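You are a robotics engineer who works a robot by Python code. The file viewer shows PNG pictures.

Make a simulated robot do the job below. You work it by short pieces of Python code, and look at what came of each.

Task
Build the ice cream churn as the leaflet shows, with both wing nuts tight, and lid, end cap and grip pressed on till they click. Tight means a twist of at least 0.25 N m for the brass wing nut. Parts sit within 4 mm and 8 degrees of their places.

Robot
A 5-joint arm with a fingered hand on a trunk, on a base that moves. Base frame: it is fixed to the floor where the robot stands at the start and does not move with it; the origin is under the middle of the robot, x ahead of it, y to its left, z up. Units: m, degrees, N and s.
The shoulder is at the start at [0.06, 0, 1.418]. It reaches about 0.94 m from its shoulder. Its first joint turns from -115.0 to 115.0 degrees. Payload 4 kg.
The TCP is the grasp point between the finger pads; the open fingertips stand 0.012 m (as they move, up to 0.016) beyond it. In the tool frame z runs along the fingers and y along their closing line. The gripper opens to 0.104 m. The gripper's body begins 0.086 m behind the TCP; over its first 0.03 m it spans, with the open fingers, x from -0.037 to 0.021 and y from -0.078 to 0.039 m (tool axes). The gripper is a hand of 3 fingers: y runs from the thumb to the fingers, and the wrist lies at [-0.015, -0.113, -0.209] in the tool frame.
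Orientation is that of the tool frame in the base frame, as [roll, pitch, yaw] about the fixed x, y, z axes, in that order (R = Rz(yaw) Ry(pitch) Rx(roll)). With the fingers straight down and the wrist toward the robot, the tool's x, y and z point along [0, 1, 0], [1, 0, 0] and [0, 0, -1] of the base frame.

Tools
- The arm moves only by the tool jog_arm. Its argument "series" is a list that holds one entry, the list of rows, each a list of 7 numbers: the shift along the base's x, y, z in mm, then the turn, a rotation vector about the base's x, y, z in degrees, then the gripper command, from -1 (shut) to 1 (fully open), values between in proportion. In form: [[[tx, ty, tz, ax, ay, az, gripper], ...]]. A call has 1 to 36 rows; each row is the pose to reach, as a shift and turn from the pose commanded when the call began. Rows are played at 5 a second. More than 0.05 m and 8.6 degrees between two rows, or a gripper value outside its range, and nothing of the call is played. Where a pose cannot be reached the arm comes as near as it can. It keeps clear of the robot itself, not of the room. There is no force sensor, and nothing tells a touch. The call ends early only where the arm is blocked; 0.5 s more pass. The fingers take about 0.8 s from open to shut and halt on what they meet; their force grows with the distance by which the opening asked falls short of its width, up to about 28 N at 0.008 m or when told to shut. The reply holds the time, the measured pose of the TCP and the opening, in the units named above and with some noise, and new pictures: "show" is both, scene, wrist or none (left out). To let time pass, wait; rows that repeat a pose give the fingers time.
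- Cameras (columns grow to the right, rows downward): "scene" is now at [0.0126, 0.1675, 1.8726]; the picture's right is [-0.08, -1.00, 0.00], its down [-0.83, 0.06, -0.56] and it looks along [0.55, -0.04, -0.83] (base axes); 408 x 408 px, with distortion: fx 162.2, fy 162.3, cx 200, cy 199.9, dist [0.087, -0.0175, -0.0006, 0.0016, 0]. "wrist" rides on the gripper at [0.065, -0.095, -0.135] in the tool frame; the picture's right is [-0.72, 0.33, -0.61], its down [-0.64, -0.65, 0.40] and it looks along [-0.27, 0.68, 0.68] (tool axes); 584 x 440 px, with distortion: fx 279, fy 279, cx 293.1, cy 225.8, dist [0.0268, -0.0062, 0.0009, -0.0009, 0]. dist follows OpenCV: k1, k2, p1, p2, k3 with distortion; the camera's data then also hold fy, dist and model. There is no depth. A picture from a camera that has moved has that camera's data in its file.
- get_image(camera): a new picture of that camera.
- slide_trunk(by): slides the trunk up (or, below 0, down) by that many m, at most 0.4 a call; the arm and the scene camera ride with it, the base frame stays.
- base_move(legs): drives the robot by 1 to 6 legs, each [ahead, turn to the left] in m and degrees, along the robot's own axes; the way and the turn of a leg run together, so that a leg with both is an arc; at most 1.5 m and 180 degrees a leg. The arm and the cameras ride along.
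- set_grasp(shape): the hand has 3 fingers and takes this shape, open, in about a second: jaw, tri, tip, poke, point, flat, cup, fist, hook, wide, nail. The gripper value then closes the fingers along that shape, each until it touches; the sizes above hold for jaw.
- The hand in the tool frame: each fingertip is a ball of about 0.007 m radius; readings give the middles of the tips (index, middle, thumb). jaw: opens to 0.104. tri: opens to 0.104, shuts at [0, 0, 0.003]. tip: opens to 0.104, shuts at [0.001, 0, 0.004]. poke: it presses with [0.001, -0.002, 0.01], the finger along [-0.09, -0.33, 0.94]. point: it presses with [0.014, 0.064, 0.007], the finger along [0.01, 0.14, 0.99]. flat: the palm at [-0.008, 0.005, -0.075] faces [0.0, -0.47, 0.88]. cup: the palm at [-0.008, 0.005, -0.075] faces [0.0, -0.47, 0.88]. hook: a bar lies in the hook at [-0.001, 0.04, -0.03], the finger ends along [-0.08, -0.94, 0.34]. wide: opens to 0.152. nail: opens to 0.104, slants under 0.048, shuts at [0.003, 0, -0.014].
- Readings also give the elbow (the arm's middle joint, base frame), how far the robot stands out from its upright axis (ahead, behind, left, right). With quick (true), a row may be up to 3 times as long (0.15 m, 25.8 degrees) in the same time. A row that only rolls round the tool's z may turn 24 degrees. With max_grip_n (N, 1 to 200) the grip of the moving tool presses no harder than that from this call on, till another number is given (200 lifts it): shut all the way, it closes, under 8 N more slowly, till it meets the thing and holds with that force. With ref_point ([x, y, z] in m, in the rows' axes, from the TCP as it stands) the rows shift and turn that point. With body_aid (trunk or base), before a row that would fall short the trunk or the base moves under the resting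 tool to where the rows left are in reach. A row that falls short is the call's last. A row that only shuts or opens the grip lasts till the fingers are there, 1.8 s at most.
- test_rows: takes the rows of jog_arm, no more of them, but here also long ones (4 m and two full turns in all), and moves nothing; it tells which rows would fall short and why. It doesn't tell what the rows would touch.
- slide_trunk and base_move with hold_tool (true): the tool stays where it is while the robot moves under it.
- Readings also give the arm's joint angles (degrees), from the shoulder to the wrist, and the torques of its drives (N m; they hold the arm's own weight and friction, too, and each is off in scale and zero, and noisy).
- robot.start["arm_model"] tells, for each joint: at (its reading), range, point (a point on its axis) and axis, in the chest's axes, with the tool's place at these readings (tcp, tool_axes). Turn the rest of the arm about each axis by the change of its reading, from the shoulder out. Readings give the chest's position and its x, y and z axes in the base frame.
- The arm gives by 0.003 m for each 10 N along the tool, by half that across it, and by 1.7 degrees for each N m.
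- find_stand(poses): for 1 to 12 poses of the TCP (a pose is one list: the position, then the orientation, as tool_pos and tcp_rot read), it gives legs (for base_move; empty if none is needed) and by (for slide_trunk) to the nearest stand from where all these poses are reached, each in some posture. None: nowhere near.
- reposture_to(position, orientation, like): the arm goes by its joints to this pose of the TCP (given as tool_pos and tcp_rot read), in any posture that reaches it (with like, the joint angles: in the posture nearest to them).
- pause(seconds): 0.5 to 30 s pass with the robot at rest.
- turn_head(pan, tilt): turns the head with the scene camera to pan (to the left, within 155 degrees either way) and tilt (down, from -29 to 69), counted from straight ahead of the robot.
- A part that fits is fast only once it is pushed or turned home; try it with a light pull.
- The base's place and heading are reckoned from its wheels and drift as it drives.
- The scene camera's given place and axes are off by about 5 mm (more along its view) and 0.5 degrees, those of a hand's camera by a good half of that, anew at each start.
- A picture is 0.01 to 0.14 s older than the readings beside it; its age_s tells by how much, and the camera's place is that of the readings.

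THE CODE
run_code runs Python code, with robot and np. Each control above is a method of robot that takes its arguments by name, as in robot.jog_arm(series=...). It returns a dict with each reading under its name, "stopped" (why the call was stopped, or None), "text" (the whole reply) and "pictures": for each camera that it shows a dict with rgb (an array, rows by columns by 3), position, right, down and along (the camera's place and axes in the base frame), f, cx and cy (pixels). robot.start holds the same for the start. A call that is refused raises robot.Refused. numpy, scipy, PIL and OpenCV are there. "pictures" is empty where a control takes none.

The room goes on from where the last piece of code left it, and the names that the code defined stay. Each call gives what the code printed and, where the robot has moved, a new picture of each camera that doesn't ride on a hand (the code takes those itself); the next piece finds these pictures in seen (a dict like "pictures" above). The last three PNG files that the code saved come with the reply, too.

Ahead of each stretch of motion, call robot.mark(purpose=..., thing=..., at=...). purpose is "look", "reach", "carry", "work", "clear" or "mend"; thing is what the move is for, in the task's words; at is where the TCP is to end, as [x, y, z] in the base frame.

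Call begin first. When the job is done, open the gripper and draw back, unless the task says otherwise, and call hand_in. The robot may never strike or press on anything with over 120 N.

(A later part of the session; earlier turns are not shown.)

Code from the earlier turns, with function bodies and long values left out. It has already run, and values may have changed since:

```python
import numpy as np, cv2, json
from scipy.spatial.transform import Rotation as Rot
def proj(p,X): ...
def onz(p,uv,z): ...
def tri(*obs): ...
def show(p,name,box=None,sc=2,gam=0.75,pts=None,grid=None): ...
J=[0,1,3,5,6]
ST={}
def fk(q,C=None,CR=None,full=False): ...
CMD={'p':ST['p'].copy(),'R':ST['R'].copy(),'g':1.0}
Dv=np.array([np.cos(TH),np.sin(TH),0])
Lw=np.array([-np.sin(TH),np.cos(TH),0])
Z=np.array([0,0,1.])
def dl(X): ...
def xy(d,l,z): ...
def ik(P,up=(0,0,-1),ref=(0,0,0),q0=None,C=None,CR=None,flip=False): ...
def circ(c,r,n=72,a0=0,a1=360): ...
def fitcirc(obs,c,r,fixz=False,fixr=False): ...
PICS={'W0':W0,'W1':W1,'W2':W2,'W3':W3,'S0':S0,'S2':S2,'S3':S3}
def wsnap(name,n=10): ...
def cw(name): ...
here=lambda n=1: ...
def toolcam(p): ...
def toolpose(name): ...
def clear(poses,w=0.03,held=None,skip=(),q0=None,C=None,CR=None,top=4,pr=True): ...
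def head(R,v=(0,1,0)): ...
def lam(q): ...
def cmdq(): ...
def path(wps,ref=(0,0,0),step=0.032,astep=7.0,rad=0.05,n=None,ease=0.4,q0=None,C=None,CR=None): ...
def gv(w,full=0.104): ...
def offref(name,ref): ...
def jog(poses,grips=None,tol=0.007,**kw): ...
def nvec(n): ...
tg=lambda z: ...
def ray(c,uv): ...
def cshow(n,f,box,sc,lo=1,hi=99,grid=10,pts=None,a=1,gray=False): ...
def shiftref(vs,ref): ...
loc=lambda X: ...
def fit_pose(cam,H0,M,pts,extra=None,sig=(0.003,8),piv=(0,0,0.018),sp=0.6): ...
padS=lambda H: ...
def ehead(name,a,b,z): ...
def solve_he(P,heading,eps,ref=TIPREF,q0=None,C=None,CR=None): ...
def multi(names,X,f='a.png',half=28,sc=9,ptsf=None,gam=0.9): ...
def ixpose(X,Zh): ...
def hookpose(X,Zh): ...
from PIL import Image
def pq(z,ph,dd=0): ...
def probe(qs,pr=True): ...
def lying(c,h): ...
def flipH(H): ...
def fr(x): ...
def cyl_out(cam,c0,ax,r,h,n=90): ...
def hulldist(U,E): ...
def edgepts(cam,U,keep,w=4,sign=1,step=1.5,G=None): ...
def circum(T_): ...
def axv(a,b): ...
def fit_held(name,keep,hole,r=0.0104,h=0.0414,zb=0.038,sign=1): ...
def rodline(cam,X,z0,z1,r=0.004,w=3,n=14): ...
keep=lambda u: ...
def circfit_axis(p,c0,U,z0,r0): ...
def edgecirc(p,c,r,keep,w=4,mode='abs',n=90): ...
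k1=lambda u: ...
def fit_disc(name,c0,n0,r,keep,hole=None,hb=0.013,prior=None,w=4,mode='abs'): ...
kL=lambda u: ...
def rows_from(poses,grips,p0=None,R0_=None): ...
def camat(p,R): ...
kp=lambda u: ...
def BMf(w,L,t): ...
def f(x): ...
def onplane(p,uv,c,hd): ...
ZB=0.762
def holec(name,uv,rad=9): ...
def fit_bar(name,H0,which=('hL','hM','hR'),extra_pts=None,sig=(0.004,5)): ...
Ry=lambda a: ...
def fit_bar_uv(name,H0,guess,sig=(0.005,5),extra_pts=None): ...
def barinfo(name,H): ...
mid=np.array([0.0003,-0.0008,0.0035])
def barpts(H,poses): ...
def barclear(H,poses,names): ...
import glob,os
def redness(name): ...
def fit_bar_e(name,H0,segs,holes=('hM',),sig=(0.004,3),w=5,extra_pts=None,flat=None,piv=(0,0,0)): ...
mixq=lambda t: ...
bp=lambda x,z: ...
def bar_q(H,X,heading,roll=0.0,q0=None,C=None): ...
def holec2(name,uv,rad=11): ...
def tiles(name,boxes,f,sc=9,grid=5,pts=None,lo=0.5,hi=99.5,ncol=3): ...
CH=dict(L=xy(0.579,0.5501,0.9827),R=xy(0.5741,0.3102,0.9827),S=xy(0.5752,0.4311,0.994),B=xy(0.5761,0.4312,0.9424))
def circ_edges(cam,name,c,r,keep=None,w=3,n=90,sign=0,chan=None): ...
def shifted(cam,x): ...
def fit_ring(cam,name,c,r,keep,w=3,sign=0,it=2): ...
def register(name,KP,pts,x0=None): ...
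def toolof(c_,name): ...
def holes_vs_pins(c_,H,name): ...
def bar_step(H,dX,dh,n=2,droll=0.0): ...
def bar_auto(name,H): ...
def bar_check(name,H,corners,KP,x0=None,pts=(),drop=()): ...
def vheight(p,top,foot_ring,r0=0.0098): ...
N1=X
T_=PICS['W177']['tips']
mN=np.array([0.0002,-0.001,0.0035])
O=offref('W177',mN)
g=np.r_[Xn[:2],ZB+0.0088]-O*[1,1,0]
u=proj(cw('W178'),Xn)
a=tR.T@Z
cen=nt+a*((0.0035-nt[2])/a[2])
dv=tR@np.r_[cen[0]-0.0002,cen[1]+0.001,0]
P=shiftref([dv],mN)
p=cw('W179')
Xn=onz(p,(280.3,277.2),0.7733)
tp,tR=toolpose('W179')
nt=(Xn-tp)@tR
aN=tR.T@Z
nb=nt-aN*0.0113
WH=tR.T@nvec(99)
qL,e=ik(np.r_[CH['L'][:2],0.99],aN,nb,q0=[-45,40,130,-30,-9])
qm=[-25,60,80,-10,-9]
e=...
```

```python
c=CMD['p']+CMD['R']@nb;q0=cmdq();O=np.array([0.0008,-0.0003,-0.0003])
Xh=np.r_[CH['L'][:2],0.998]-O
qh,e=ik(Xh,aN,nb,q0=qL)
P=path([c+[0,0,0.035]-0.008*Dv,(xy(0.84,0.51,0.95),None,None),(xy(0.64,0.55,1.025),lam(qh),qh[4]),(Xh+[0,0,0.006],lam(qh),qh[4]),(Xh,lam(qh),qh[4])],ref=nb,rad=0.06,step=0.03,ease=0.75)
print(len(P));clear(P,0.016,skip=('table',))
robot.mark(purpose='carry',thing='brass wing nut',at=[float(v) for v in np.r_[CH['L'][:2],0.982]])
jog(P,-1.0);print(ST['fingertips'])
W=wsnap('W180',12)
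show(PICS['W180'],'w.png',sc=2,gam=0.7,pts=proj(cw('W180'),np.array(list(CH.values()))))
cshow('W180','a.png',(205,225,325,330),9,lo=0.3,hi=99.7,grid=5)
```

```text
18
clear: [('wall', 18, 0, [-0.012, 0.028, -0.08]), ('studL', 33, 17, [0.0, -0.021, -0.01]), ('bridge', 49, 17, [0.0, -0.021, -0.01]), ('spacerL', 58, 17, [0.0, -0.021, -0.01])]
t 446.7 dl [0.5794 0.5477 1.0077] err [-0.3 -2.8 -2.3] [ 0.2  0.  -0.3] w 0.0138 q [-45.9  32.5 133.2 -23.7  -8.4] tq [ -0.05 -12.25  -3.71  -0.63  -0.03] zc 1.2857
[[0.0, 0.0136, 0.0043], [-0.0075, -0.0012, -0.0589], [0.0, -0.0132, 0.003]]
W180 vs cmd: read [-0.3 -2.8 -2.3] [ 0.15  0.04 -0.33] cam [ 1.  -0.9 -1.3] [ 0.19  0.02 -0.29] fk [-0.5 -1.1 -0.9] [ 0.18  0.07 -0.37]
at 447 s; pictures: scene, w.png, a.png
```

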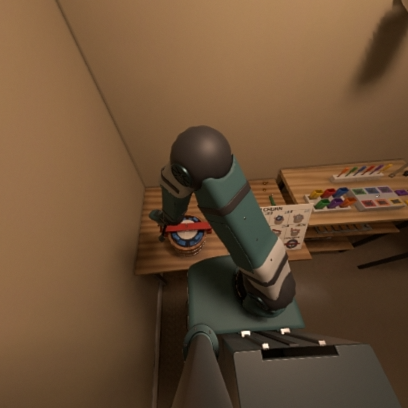

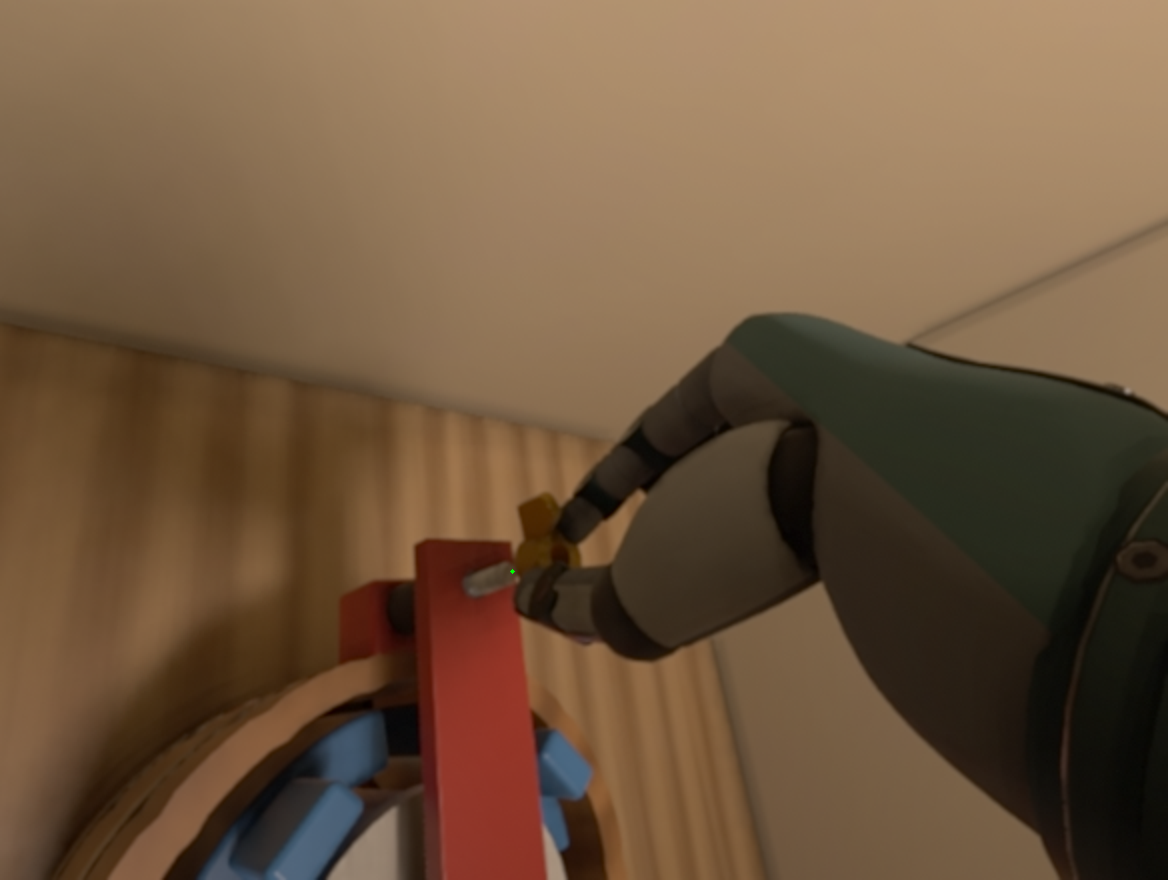

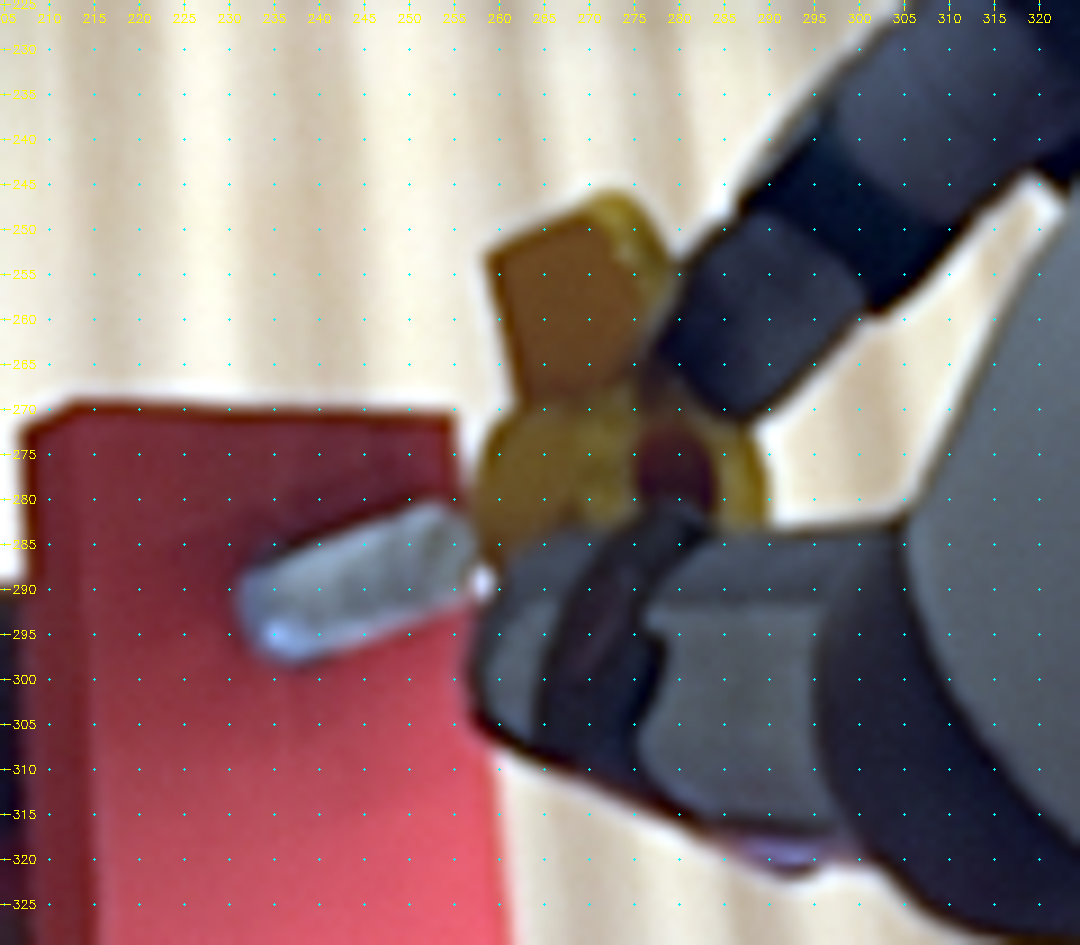

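```python
def tool_on(name,uv,P0,n):
    "point in the tool frame on the pixel's ray and on the plane through P0 with normal n"
    o,dv=ray(toolcam(PICS[name]),uv);return o+dv*((P0-o)@n)/(dv@n)
p=cw('W180');tp,tR=toolpose('W180');tc=toolcam(PICS['W180'])
nt2=tool_on('W180',(279.3,277.3),nt,aN);nb=nt2-aN*0.0113;print(nt2,'tilt',np.degrees(tR@aN)[:2])
St=onz(p,(254.3,285.7),0.9827);Sb=onz(p,(236.3,291.7),0.9628);print(dl(St),dl(Sb),dl(CH['L']))
off,lat=rodline(p,St,0.967,0.979,r=0.0038);print('lat off',off)
Xb=tp+tR@nb;print('nut base',dl(Xb),'minus stud',((dl(Xb)-dl(St+off*lat))*1e3).round(1))
e1=np.cross(aN,[0,1,0]);e1/=np.linalg.norm(e1);e2=np.cross(aN,e1);ring=lambda c,r:c+r*(np.cos(np.linspace(0,6.28,24))[:,None]*e1+np.sin(np.linspace(0,6.28,24))[:,None]*e2)
cshow('W180','a.png',(205,235,305,320),11,lo=0.3,hi=99.7,grid=5,pts=np.vstack([proj(tc,ring(nt2,0.0092)),proj(tc,ring(nb,0.0092)),proj(tc,ring(nt2,0.004)),proj(p,circ(St,0.003,12)),proj(p,circ(np.r_[St[:2],0.9628],0.0038,12))]))
print([dl(onz(p,u,0.9628)).round(4) for u in((213,269),(255.2,270.5))])
```

```text
[ 0.0012 -0.0014  0.0003] tilt [ 0.0202 -0.1929]
[0.5778 0.5498 0.9827] [0.5762 0.5498 0.9628] [0.579  0.5501 0.9827]
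rod offs [-0.3 -0.3 -0.3 -0.3 -0.3 -0.3 -0.3 -0.3 -0.3 -0.3  0.5  0.4  0.4  0.5] w 8.5
lat off -0.00027500000000003997
nut base [0.5784 0.5495 0.997 ] minus stud [ 0.5  0.  14.3]
[array([0.5589, 0.5666, 0.9628]), array([0.5958, 0.5657, 0.9628])]
at 447 s; pictures: a.png
```

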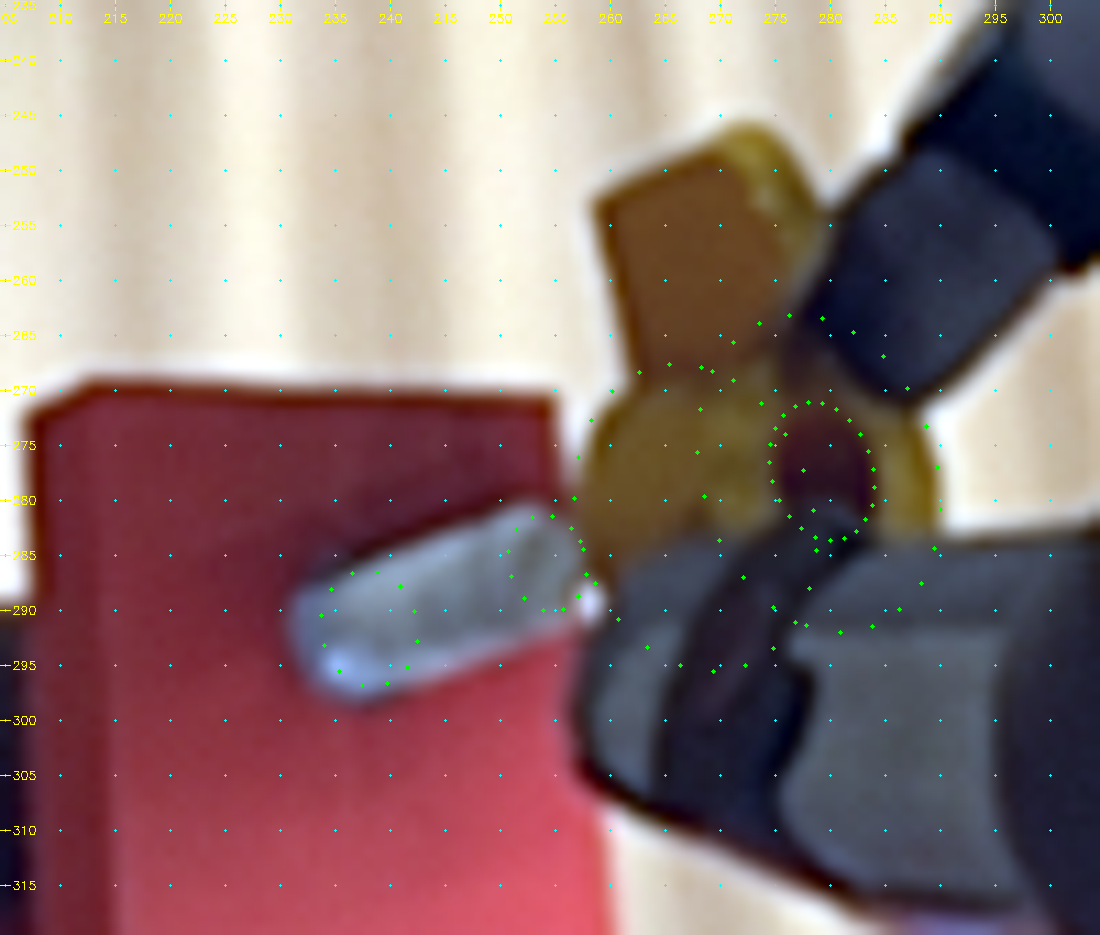

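```python
dx=-0.0003*Dv
jog(shiftref([dx+[0,0,-0.004],dx+[0,0,-0.009],dx+[0,0,-0.013],dx+[0,0,-0.0158],dx+[0,0,-0.0175]],nb),-1.0);print(ST['fingertips'])
W=wsnap('W181',12)
p=cw('W181');cshow('W181','a.png',(215,230,315,320),11,lo=0.3,hi=99.7,grid=5,pts=np.vstack([proj(tc,ring(nt2,0.004)),proj(p,circ(St,0.003,12))]))
```

```text
t 447.9 dl [0.5792 0.5503 0.9945] err [ 0.4 -0.3  2. ] [ 0.3  0.2 -0.5] w 0.0138 q [-46.   35.3 132.4 -25.8  -8.3] tq [ -0.32 -10.54  -1.69  -0.05  -0.05] zc 1.2858
[[0.0, 0.0136, 0.0043], [-0.0075, -0.0012, -0.0589], [-0.0012, -0.0134, 0.0026]]
W181 vs cmd: read [ 0.4 -0.3  2. ] [ 0.32  0.16 -0.46] cam [0.9 0.  3.4] [ 0.28 -0.06 -0.24] fk [ 0.4 -0.1  2.2] [ 0.3   0.   -0.37]
at 448 s; pictures: scene, a.png
```

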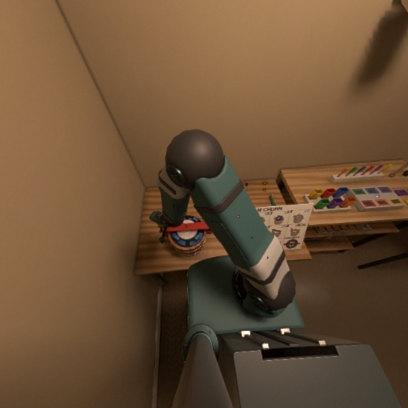

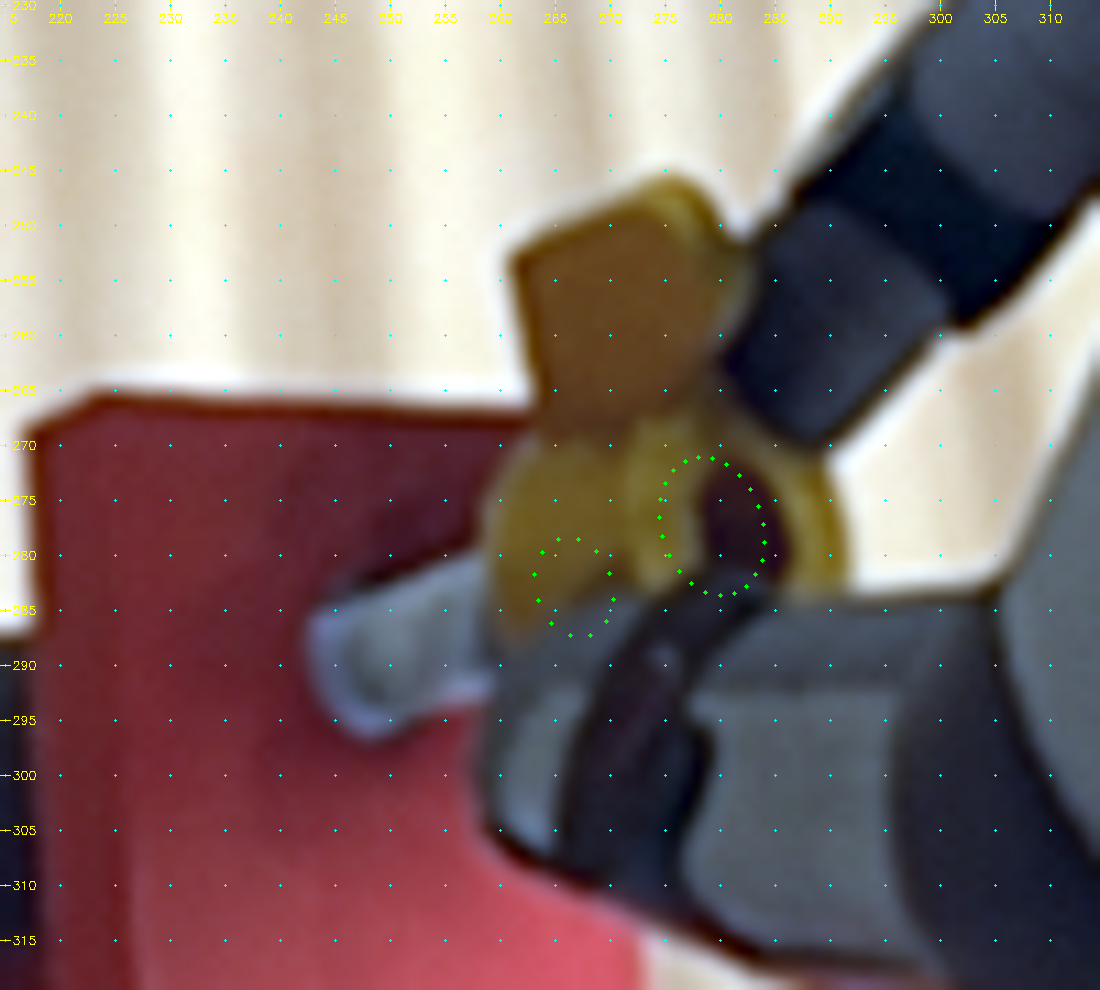

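```python
tiles('W180',[(200,240,300,310)],'t2.png',sc=12,ncol=1);tiles('W181',[(200,240,300,310)],'t3.png',sc=12,ncol=1)
Image.fromarray(np.vstack([np.array(Image.open('t2.png')),np.array(Image.open('t3.png'))])).save('a.png');os.remove('t2.png');os.remove('t3.png')
p0=cw('W180');p1=cw('W181')
for a,b_ in(((213,269),(223,265.3)),((236.3,291.7),(247.7,289.7))):
    print(dl(onz(p0,a,0.9628)).round(4),dl(onz(p1,b_,0.9628)).round(4),tri((p0,a),(p1,b_))[0]@np.c_[Dv,Lw,Z])
off,lat=rodline(p1,St,0.966,0.972,r=0.0038);print(off,dl(lat))
tp,tR=toolpose('W181');print(dl(tp+tR@nb))
```

```text
[0.5589 0.5666 0.9628] [0.5586 0.5667 0.9628] [0.561  0.5677 0.9591]
[0.5762 0.5498 0.9628] [0.5766 0.5495 0.9628] [0.5727 0.5488 0.9681]
rod offs [-0.2 -0.3 -0.3 -0.3 -0.3 -0.3 -0.3 -0.3 -0.3 -0.3 -0.3 -0.3 -0.3 -0.3] w 8.5
-0.00027500000000003997 [-0.2392  0.971  -0.    ]
[0.5779 0.5505 0.9842]
at 448 s; pictures: a.png
```

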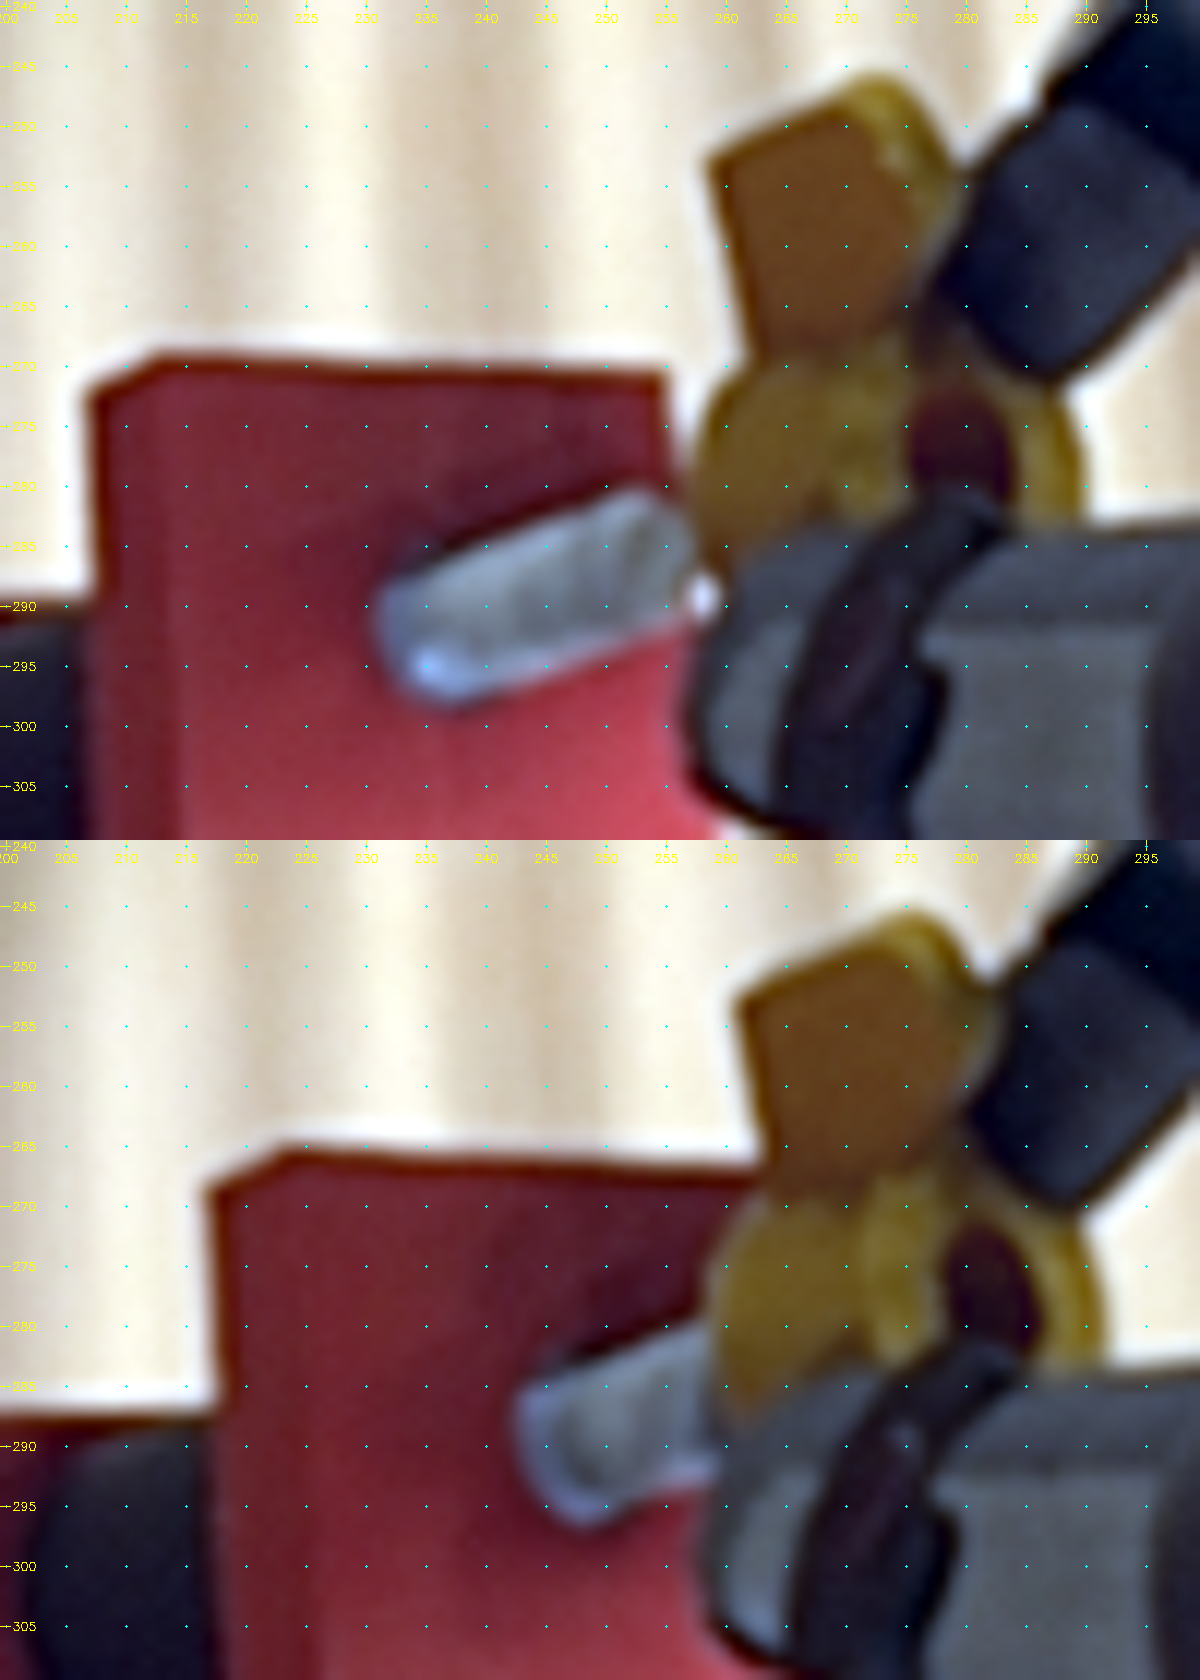

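```python
dx=-0.0016*Dv-0.0008*Lw
jog(shiftref([[0,0,0.0035],dx*0.8+[0,0,0.0052],dx+[0,0,0.0045],dx+[0,0,0.002],dx+[0,0,0.0],dx+[0,0,-0.0008]],nb),-1.0);print(ST['fingertips'])
W=wsnap('W182',12)
p=cw('W182');cshow('W182','a.png',(205,235,305,315),12,lo=0.3,hi=99.7,grid=5,pts=np.vstack([proj(p,circ(St,0.003,12))]))
```

```text
t 449.4 dl [0.5779 0.5487 0.9911] err [ 0.5 -1.2 -0.6] [ 0.2  0.2 -0.3] w 0.013 q [-46.1  35.7 132.6 -26.2  -8.3] tq [  0.27 -12.67  -3.61  -0.67  -0.05] zc 1.2857
[[0.0006, 0.0135, 0.0051], [-0.0075, -0.0012, -0.0589], [0.0013, -0.0127, 0.0039]]
W182 vs cmd: read [ 0.5 -1.2 -0.6] [ 0.16  0.18 -0.34] cam [ 1.5 -0.3 -0.2] [ 0.14  0.06 -0.27] fk [-0.3 -0.  -0.3] [ 0.18  0.18 -0.35]
at 449 s; pictures: scene, a.png
```

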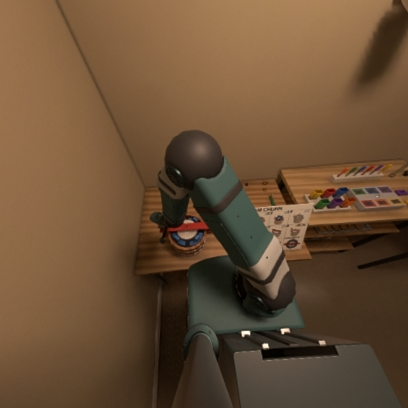

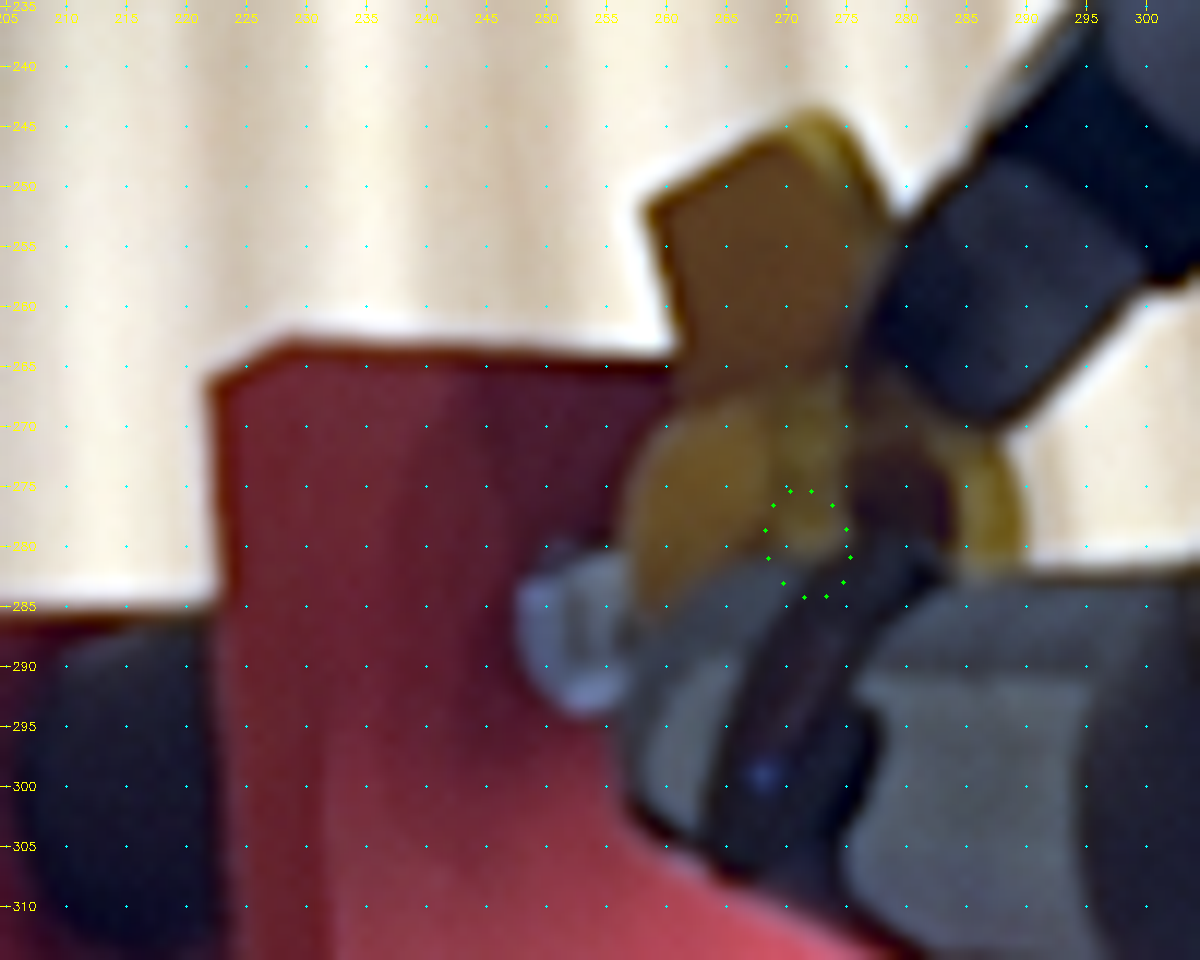

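```python
tq=lambda:np.array(ST['joint torques'])[J]
for i in range(4):
    jog(shiftref([[0,0,-0.002],[0,0,-0.004]],nb),-1.0)
    if tq()[3]>-0.35: break
print(ST['fingertips'])
W=wsnap('W183',12)
p=cw('W183');cshow('W183','a.png',(205,235,305,315),12,lo=0.3,hi=99.7,grid=5,pts=np.vstack([proj(p,circ(St-0.001*Dv,0.003,12))]))
```

```text
t 450.3 dl [0.5779 0.5473 0.9873] err [ 0.1 -2.5 -0.4] [ 0.2  0.1 -0.3] w 0.0128 q [-46.   36.5 132.5 -27.   -8.3] tq [  0.37 -12.69  -3.29  -0.56  -0.05] zc 1.2857
t 451.1 dl [0.578  0.5492 0.9829] err [ 0.7 -0.7 -0.8] [ 0.2  0.2 -0.3] w 0.0124 q [-46.   37.4 132.2 -27.5  -8.3] tq [  0.33 -12.91  -3.5   -0.66  -0.05] zc 1.2857
t 451.9 dl [0.5774 0.5488 0.9802] err [ 0.  -0.9  0.5] [ 0.2 -0.  -0.4] w 0.0118 q [-46.   37.9 132.  -27.9  -8.3] tq [  0.1  -10.72  -2.87  -0.33  -0.05] zc 1.2857
[[0.0007, 0.014, 0.0039], [-0.0075, -0.0012, -0.0589], [-0.0001, -0.0141, 0.0034]]
W183 vs cmd: read [ 0.  -0.9  0.5] [ 0.22 -0.04 -0.42] cam [ 0.3 -2.   1.5] [ 0.32  0.07 -0.3 ] fk [ 0.2 -0.7  0.2] [ 0.25  0.08 -0.44]
at 452 s; pictures: scene, a.png
```

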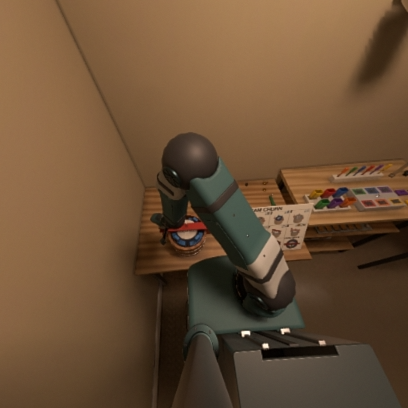

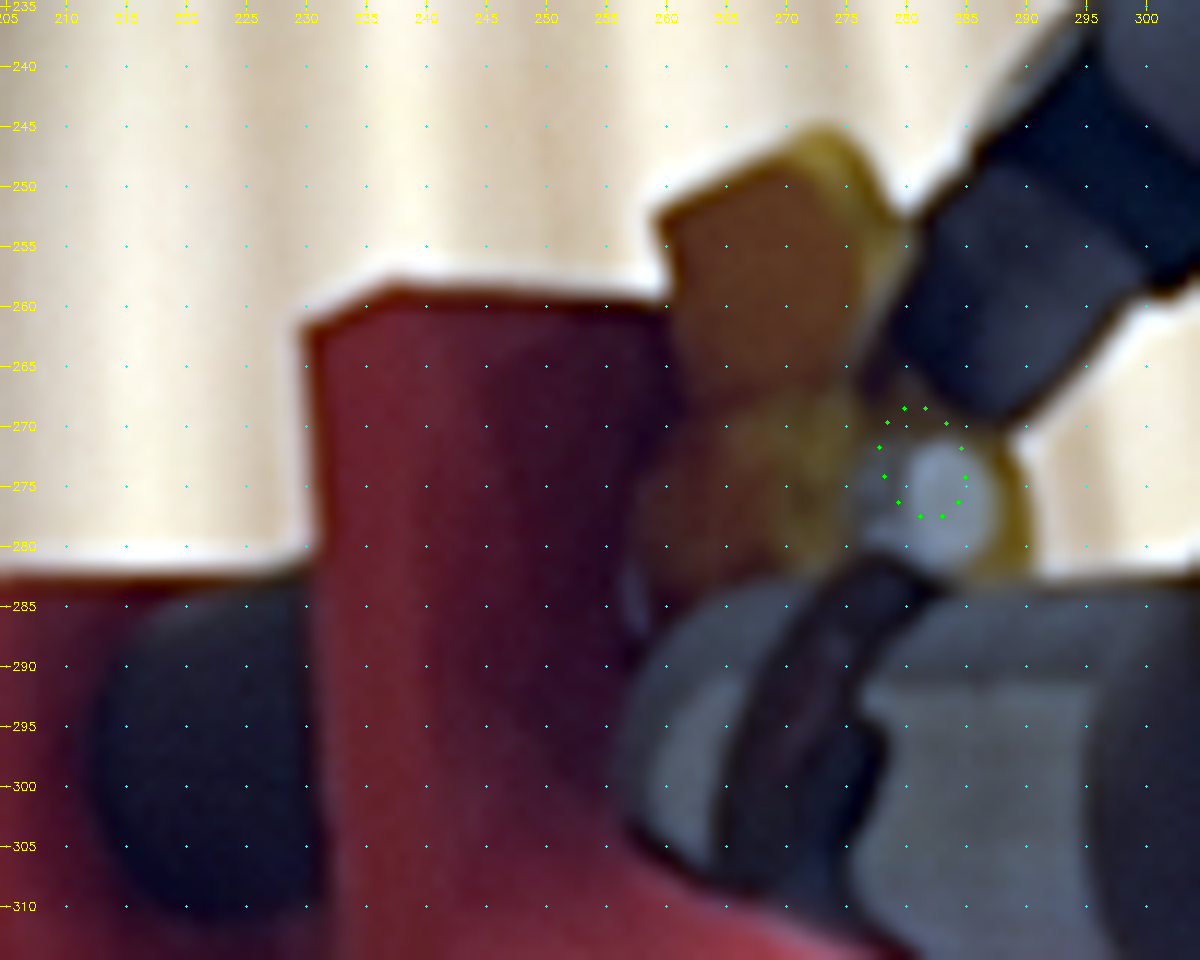

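```python
def stroke(c,h0,h1,eps0,eps1,ref,dz=0.0,n=None,q0=None,ease=0.5):
    q=cmdq() if q0 is None else q0
    hs=np.linspace(h0,h1,40);Q=[]
    for i,h in enumerate(hs):
        t=i/39;q=solve_he(c+[0,0,dz*t],h,eps0+(eps1-eps0)*t,ref,q0=q);assert solve_he.e<0.05,(h,solve_he.e);Q.append(q)
    F=[fk(x) for x in Q];S=np.r_[0,np.cumsum([np.degrees(Rot.from_matrix(a[1]@b[1].T).magnitude()) for a,b in zip(F,F[1:])])]
    m=n or int(np.ceil(S[-1]*(1+ease/2)/8.0));s=np.linspace(0,1,m+1)[1:];s=((1-ease)*s+ease*(3*s**2-2*s**3))*S[-1];out=[];q=Q[0]
    for v in s:
        t=np.interp(v,S,np.linspace(0,1,40));q=solve_he(c+[0,0,dz*t],h0+(h1-h0)*t,eps0+(eps1-eps0)*t,ref,q0=q);out.append(fk(q))
    stroke.q=q;return out
epsof=lambda R:np.degrees(-np.arcsin(R[2,1]))
mN=np.array([0.0004,0.0,0.0037])
c=CMD['p']+CMD['R']@mN;h0=head(CMD['R']);e0=epsof(CMD['R']);print(dl(c),h0,e0)
P=shiftref([[0,0,-0.0012]],mN)+stroke(c-[0,0,0.0012],h0,7,e0,-0.5,mN,dz=-0.0003);print(len(P));clear(P,0.015,skip=('studL','bridge','spacerL'))
robot.mark(purpose='work',thing='brass wing nut',at=[float(v) for v in P[-1][0]])
jog(P,-1.0);print(ST['fingertips'])
W=wsnap('W184',12)
cshow('W184','a.png',(205,225,335,325),10,lo=0.3,hi=99.7,grid=5)
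```

```text
[0.5771 0.5498 0.976 ] 51.99320822499843 -0.6361033761054194
11
clear: [('lid', 49, 9, [0.0, -0.021, -0.01]), ('shaft', 61, 10, [-0.007, -0.008, -0.104]), ('pack1', 61, 10, [0.0, -0.021, -0.01]), ('pack3', 64, 10, [-0.011, 0.016, -0.036])]
t 454.4 dl [0.5781 0.5463 0.9786] err [ 0.4 -1.4  1.2] [-0.2  0.   0.1] w 0.0118 q [-42.5  44.  138.3 -49.8  44.9] tq [  0.09 -11.43  -0.89  -0.4   -0.06] zc 1.2857
[[0.0007, 0.014, 0.0039], [-0.0075, -0.0012, -0.0589], [0.0011, -0.0141, 0.0039]]
W184 vs cmd: read [ 0.4 -1.4  1.2] [-0.16  0.01  0.09] cam [ 0.2 -0.9  0.9] [-0.27 -0.14  0.11] fk [ 0.3 -0.8  1. ] [-0.21 -0.07  0.11]
at 454 s; pictures: scene, a.png
```

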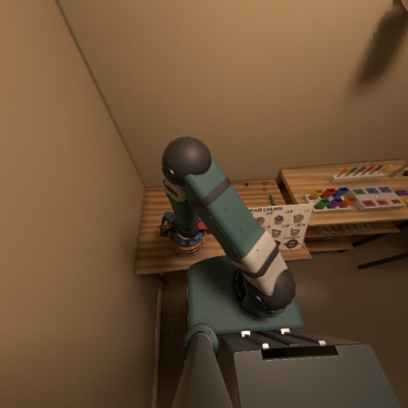

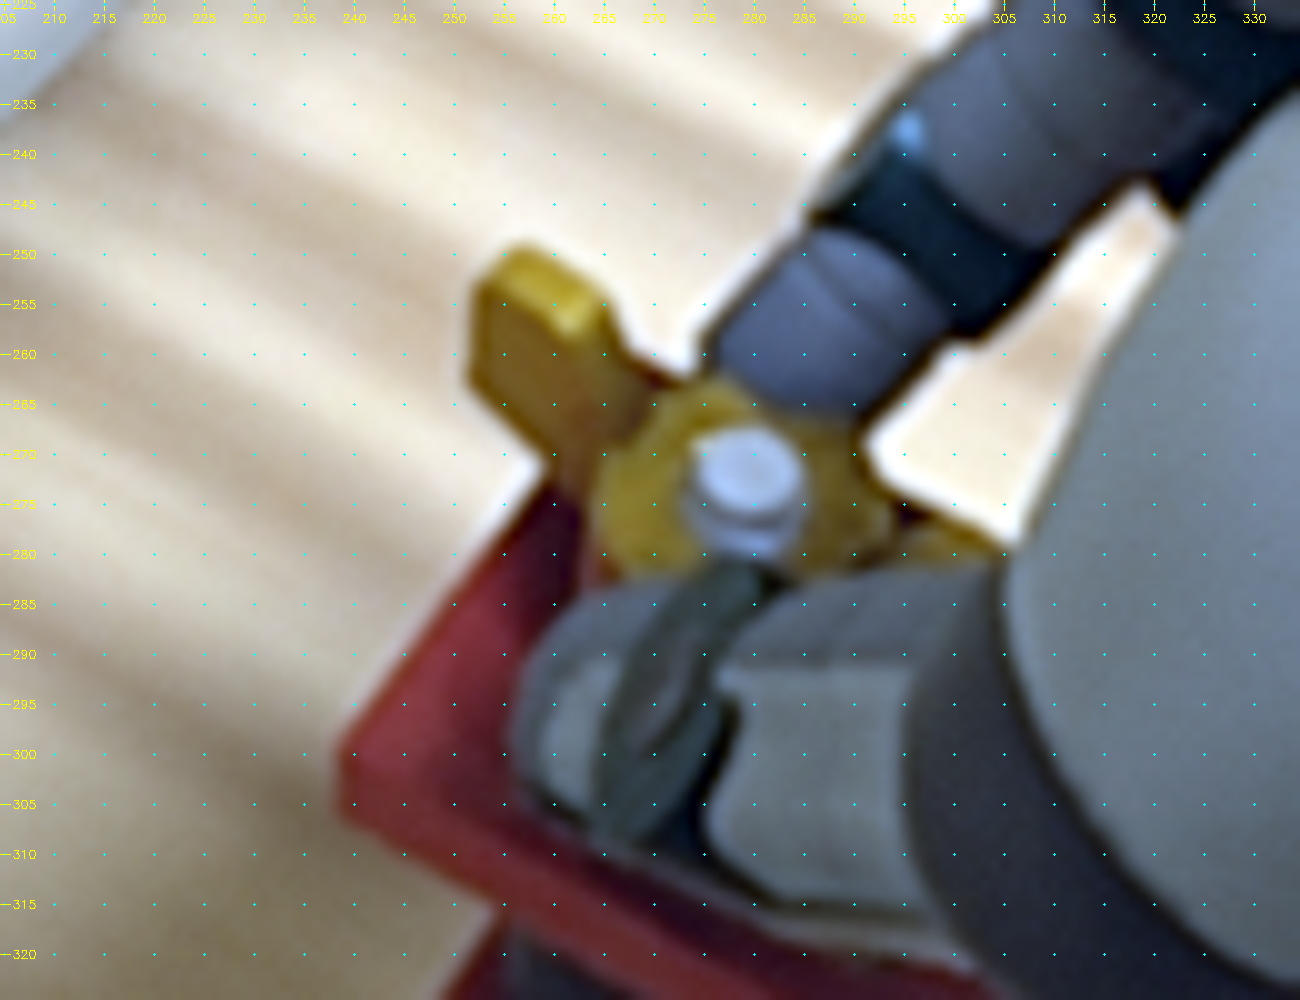

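```python
p=cw('W184');St=onz(p,(279.5,271.7),0.9827);print('stud',dl(St))
for z in(0.978,0.979,0.980,0.981): 
    c_,r_,e_=fitcirc([(p,np.array([(263.7,275),(265,281),(266,269),(270.5,264.8),(276,262.7),(293.5,277),(291,272)]))],np.r_[St[:2],z],0.009,fixz=True);print(z,((dl(c_)-dl(St))*1e3).round(1),round(r_,4),round(e_,2))
Wt=onz(p,(257.5,251.3),0.9865);v=dl(Wt)-dl(St);print(np.hypot(*v[:2]),np.degrees(np.arctan2(v[1],v[0])))
L_=[(n,p_['tips'][0].round(4).tolist()) for n,p_ in PICS.items() if 'tips' in p_ and len(p_['tips'])==3 and p_['tips'][1][2]<-0.035 and p_['tips'][0][1]>0.036];print(L_)
```

```text
stud [0.5774 0.5486 0.9827]
0.978 [ 0.2  0.1 -4.7] 0.0095 0.2
0.979 [-0.4 -0.1 -3.7] 0.0095 0.2
0.98 [-1.1 -0.3 -2.7] 0.0094 0.2
0.981 [-1.7 -0.5 -1.7] 0.0093 0.2
0.018842868738208958 78.46218814734846
[('W20', [0.0005, 0.0544, 0.0037]), ('W21', [0.0005, 0.0552, 0.004]), ('W102', [0.0007, 0.0366, 0.0041]), ('W103', [0.0007, 0.0366, 0.0041]), ('W104', [0.0002, 0.0365, 0.0041]), ('W106', [0.0004, 0.0368, 0.0041]), ('W107', [0.0001, 0.0579, 0.0032]), ('W108', [0.0001, 0.0579, 0.0032]), ('W109', [0.0002, 0.0468, 0.0062]), ('W110', [0.0001, 0.0485, 0.0052]), ('W111', [-0.0004, 0.0474, 0.0049]), ('W112', [-0.0004, 0.0474, 0.0049]), ('W113', [-0.0004, 0.0474, 0.0049]), ('W114', [0.0003, 0.0419, 0.0047]), ('W115', [0.0003, 0.0419, 0.0047]), ('W148', [-0.0001, 0.057, 0.0018]), ('W153', [0.0, 0.0586, 0.0022])]
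at 454 s; pictures: none, as the robot has not moved
```

```python
T=[]
for n in('W107','W21','W114','W163'):
    tc=toolcam(PICS[n]);t0=PICS[n]['tips'][0]
    pts=[t0]+[t0+s*np.array([0,np.sin(np.radians(a)),-np.cos(np.radians(a))]) for a in(-20,0,20,40) for s in(0.012,0.024)]
    cshow(n,'t1.png',(265,160,385,270),6,lo=0.3,hi=99.7,grid=10,pts=proj(tc,np.array(pts)));T.append(np.array(Image.open('t1.png')))
os.remove('t1.png');Image.fromarray(np.vstack([np.hstack(T[:2]),np.hstack(T[2:])])).save('a.png')
```

```text
at 454 s; pictures: a.png
```

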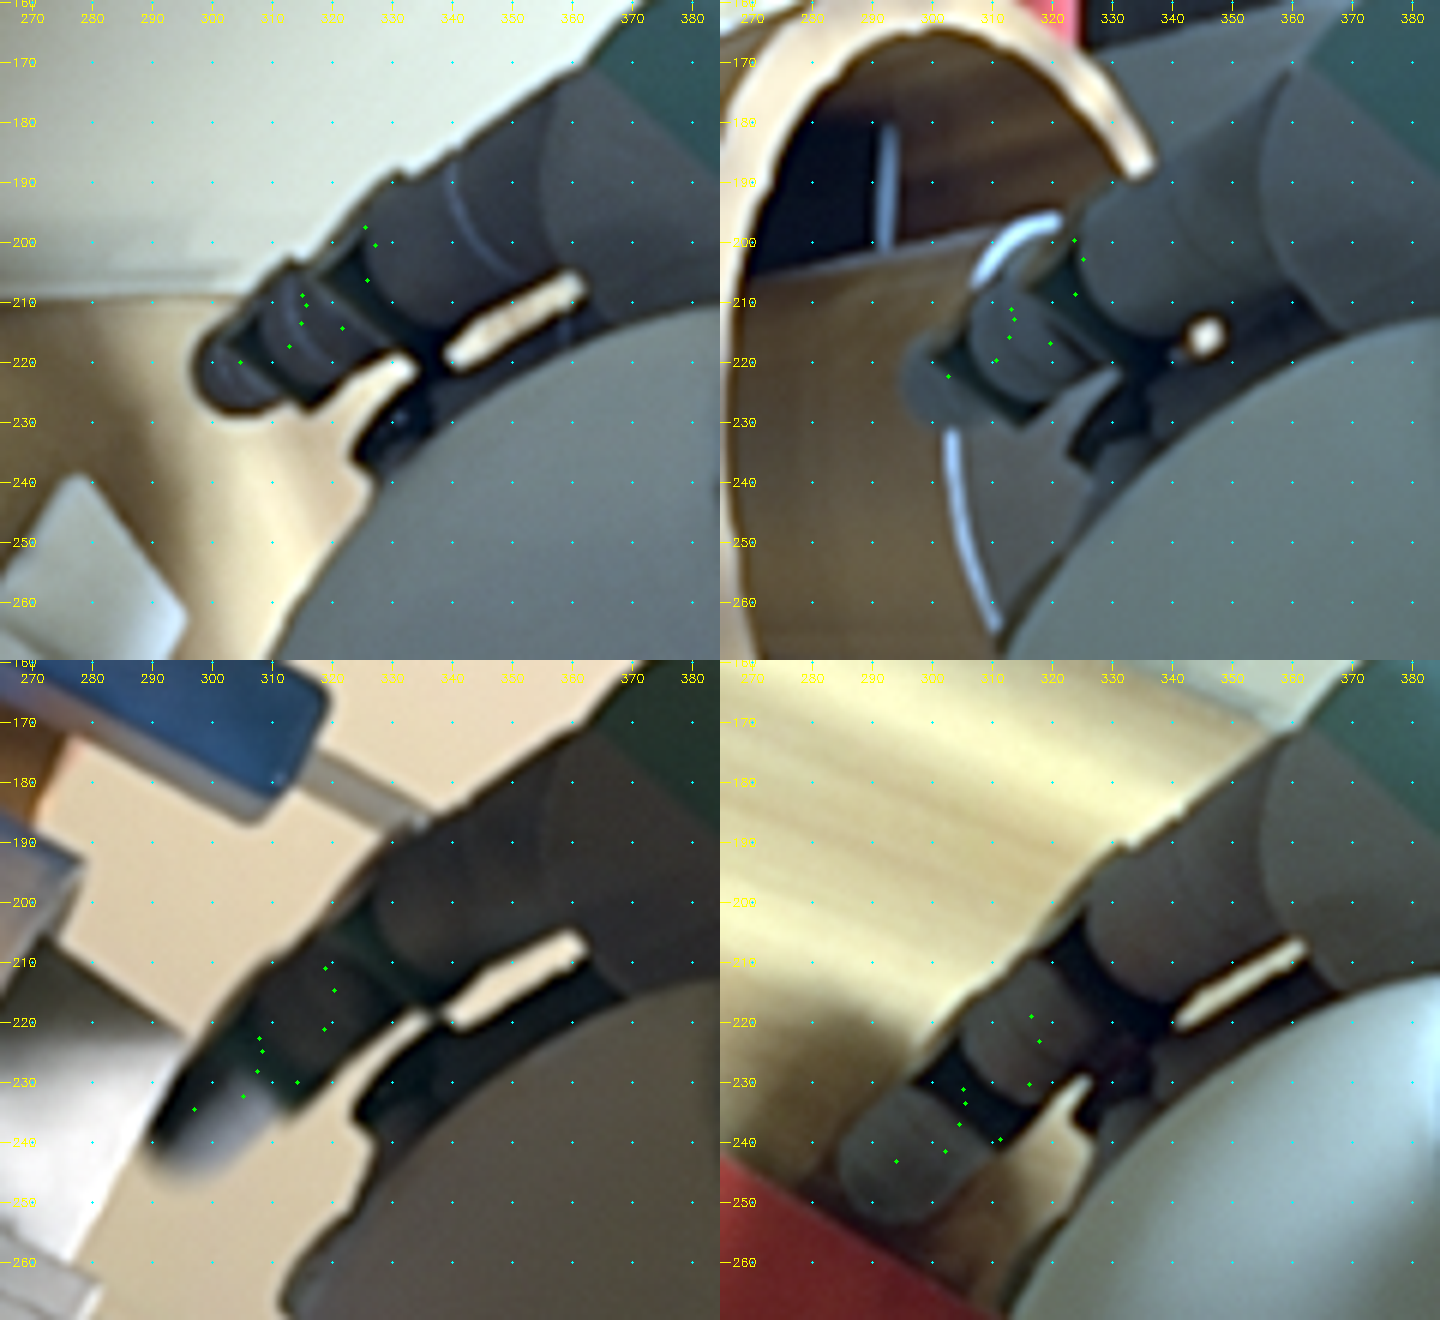

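```python
SA=CMD['p']+CMD['R']@mN;SA[2]=0   # stud axis in commanded coordinates
idx=lambda w:np.array([0.0,w/2+0.0085,0.0042])
def onc(a,r,z): return SA+r*nvec(a)+Z*z
ws=[0.022,0.034,0.044,0.053,0.060,0.064,0.066,0.066];an=[7,7,4,-2,-10,-20,-30,-36];hh=[7,8,11,16,23,31,39,43];P=[];q=cmdq()
for w_,a_,h_,r_ in zip(ws,an,hh,[0.0195]+[0.0215]*5+[0.021]*2):
    q=solve_he(onc(a_,r_,0.9765),h_,-0.5+2.5*(h_-7)/36,idx(w_),q0=q);P.append(fk(q))
A=here(1)+P;print([round(np.degrees(Rot.from_matrix(a[1]@b[1].T).magnitude()),1) for a,b in zip(A,A[1:])])
for (p_,R_),w_ in zip(P,ws): th=dl(p_+R_@[0,-w_/2-0.0085,0.003]-SA);print(np.hypot(*th[:2]).round(3),np.degrees(np.arctan2(th[1],th[0])).round(0),th[2].round(4),end=' | ')
clear(P,0.06,skip=('studL','bridge','spacerL'))
```

```text
[np.float64(0.0), np.float64(1.4), np.float64(4.6), np.float64(7.4), np.float64(9.8), np.float64(10.6), np.float64(10.2), np.float64(5.0)]
0.02 -171.0 0.9772 | 0.03 -170.0 0.9771 | 0.04 -164.0 0.9773 | 0.05 -156.0 0.9778 | 0.06 -145.0 0.9785 | 0.07 -135.0 0.9793 | 0.078 -126.0 0.9802 | 0.082 -122.0 0.9806 | clear: [('lid', 43, 7, [0.0, -0.04, -0.01]), ('pack1', 44, 5, [0.0, -0.04, -0.01]), ('shaft', 55, 7, [0.0, -0.04, -0.01]), ('can', 63, 7, [0.0, -0.04, -0.01])]
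at 454 s; pictures: none, as the robot has not moved
```

```python
ws=[0.022,0.034,0.044,0.052,0.058,0.062,0.065,0.066,0.066,0.066];an=[7,7,5,1,-5,-12,-20,-29,-36,-40];hh=[7,8,11,15,20,25.5,31.5,37.5,42.5,45];P=[];q=cmdq()
idx=lambda w:np.array([0.0,w/2+0.0075,0.0042])
for w_,a_,h_,r_ in zip(ws,an,hh,[0.019]+[0.021]*9):
    q=solve_he(onc(a_,r_,0.9765),h_,-0.5+2.5*(h_-7)/38,idx(w_),q0=q);P.append(fk(q))
jog(P,[gv(w_) for w_ in ws],max_grip_n=200);print(ST['fingertips'])
W=wsnap('W185',12)
u=proj(cw('W185'),St);cshow('W185','a.png',(int(u[0])-60,int(u[1])-50,int(u[0])+60,int(u[1])+50),10,lo=0.3,hi=99.7,grid=5,pts=u)
```

```text
t 456.9 dl [0.5639 0.507  0.9824] err [-0.8 -0.6  0.3] [ 0.   0.1 -0.3] w 0.0696 q [-42.7  35.  137.5 -27.5  -3.8] tq [  0.16 -11.88  -3.1   -0.54  -0.09] zc 1.2857
[[0.0002, 0.0406, 0.0037], [-0.0087, -0.0042, -0.0483], [0.0003, -0.0406, 0.0031]]
W185 vs cmd: read [-0.8 -0.6  0.3] [ 0.04  0.14 -0.28] cam [ 0.8 -0.2 -0.4] [ 0.07  0.05 -0.17] fk [ 0.4 -0.8 -0.1] [ 0.08  0.12 -0.34]
at 457 s; pictures: scene, a.png
```

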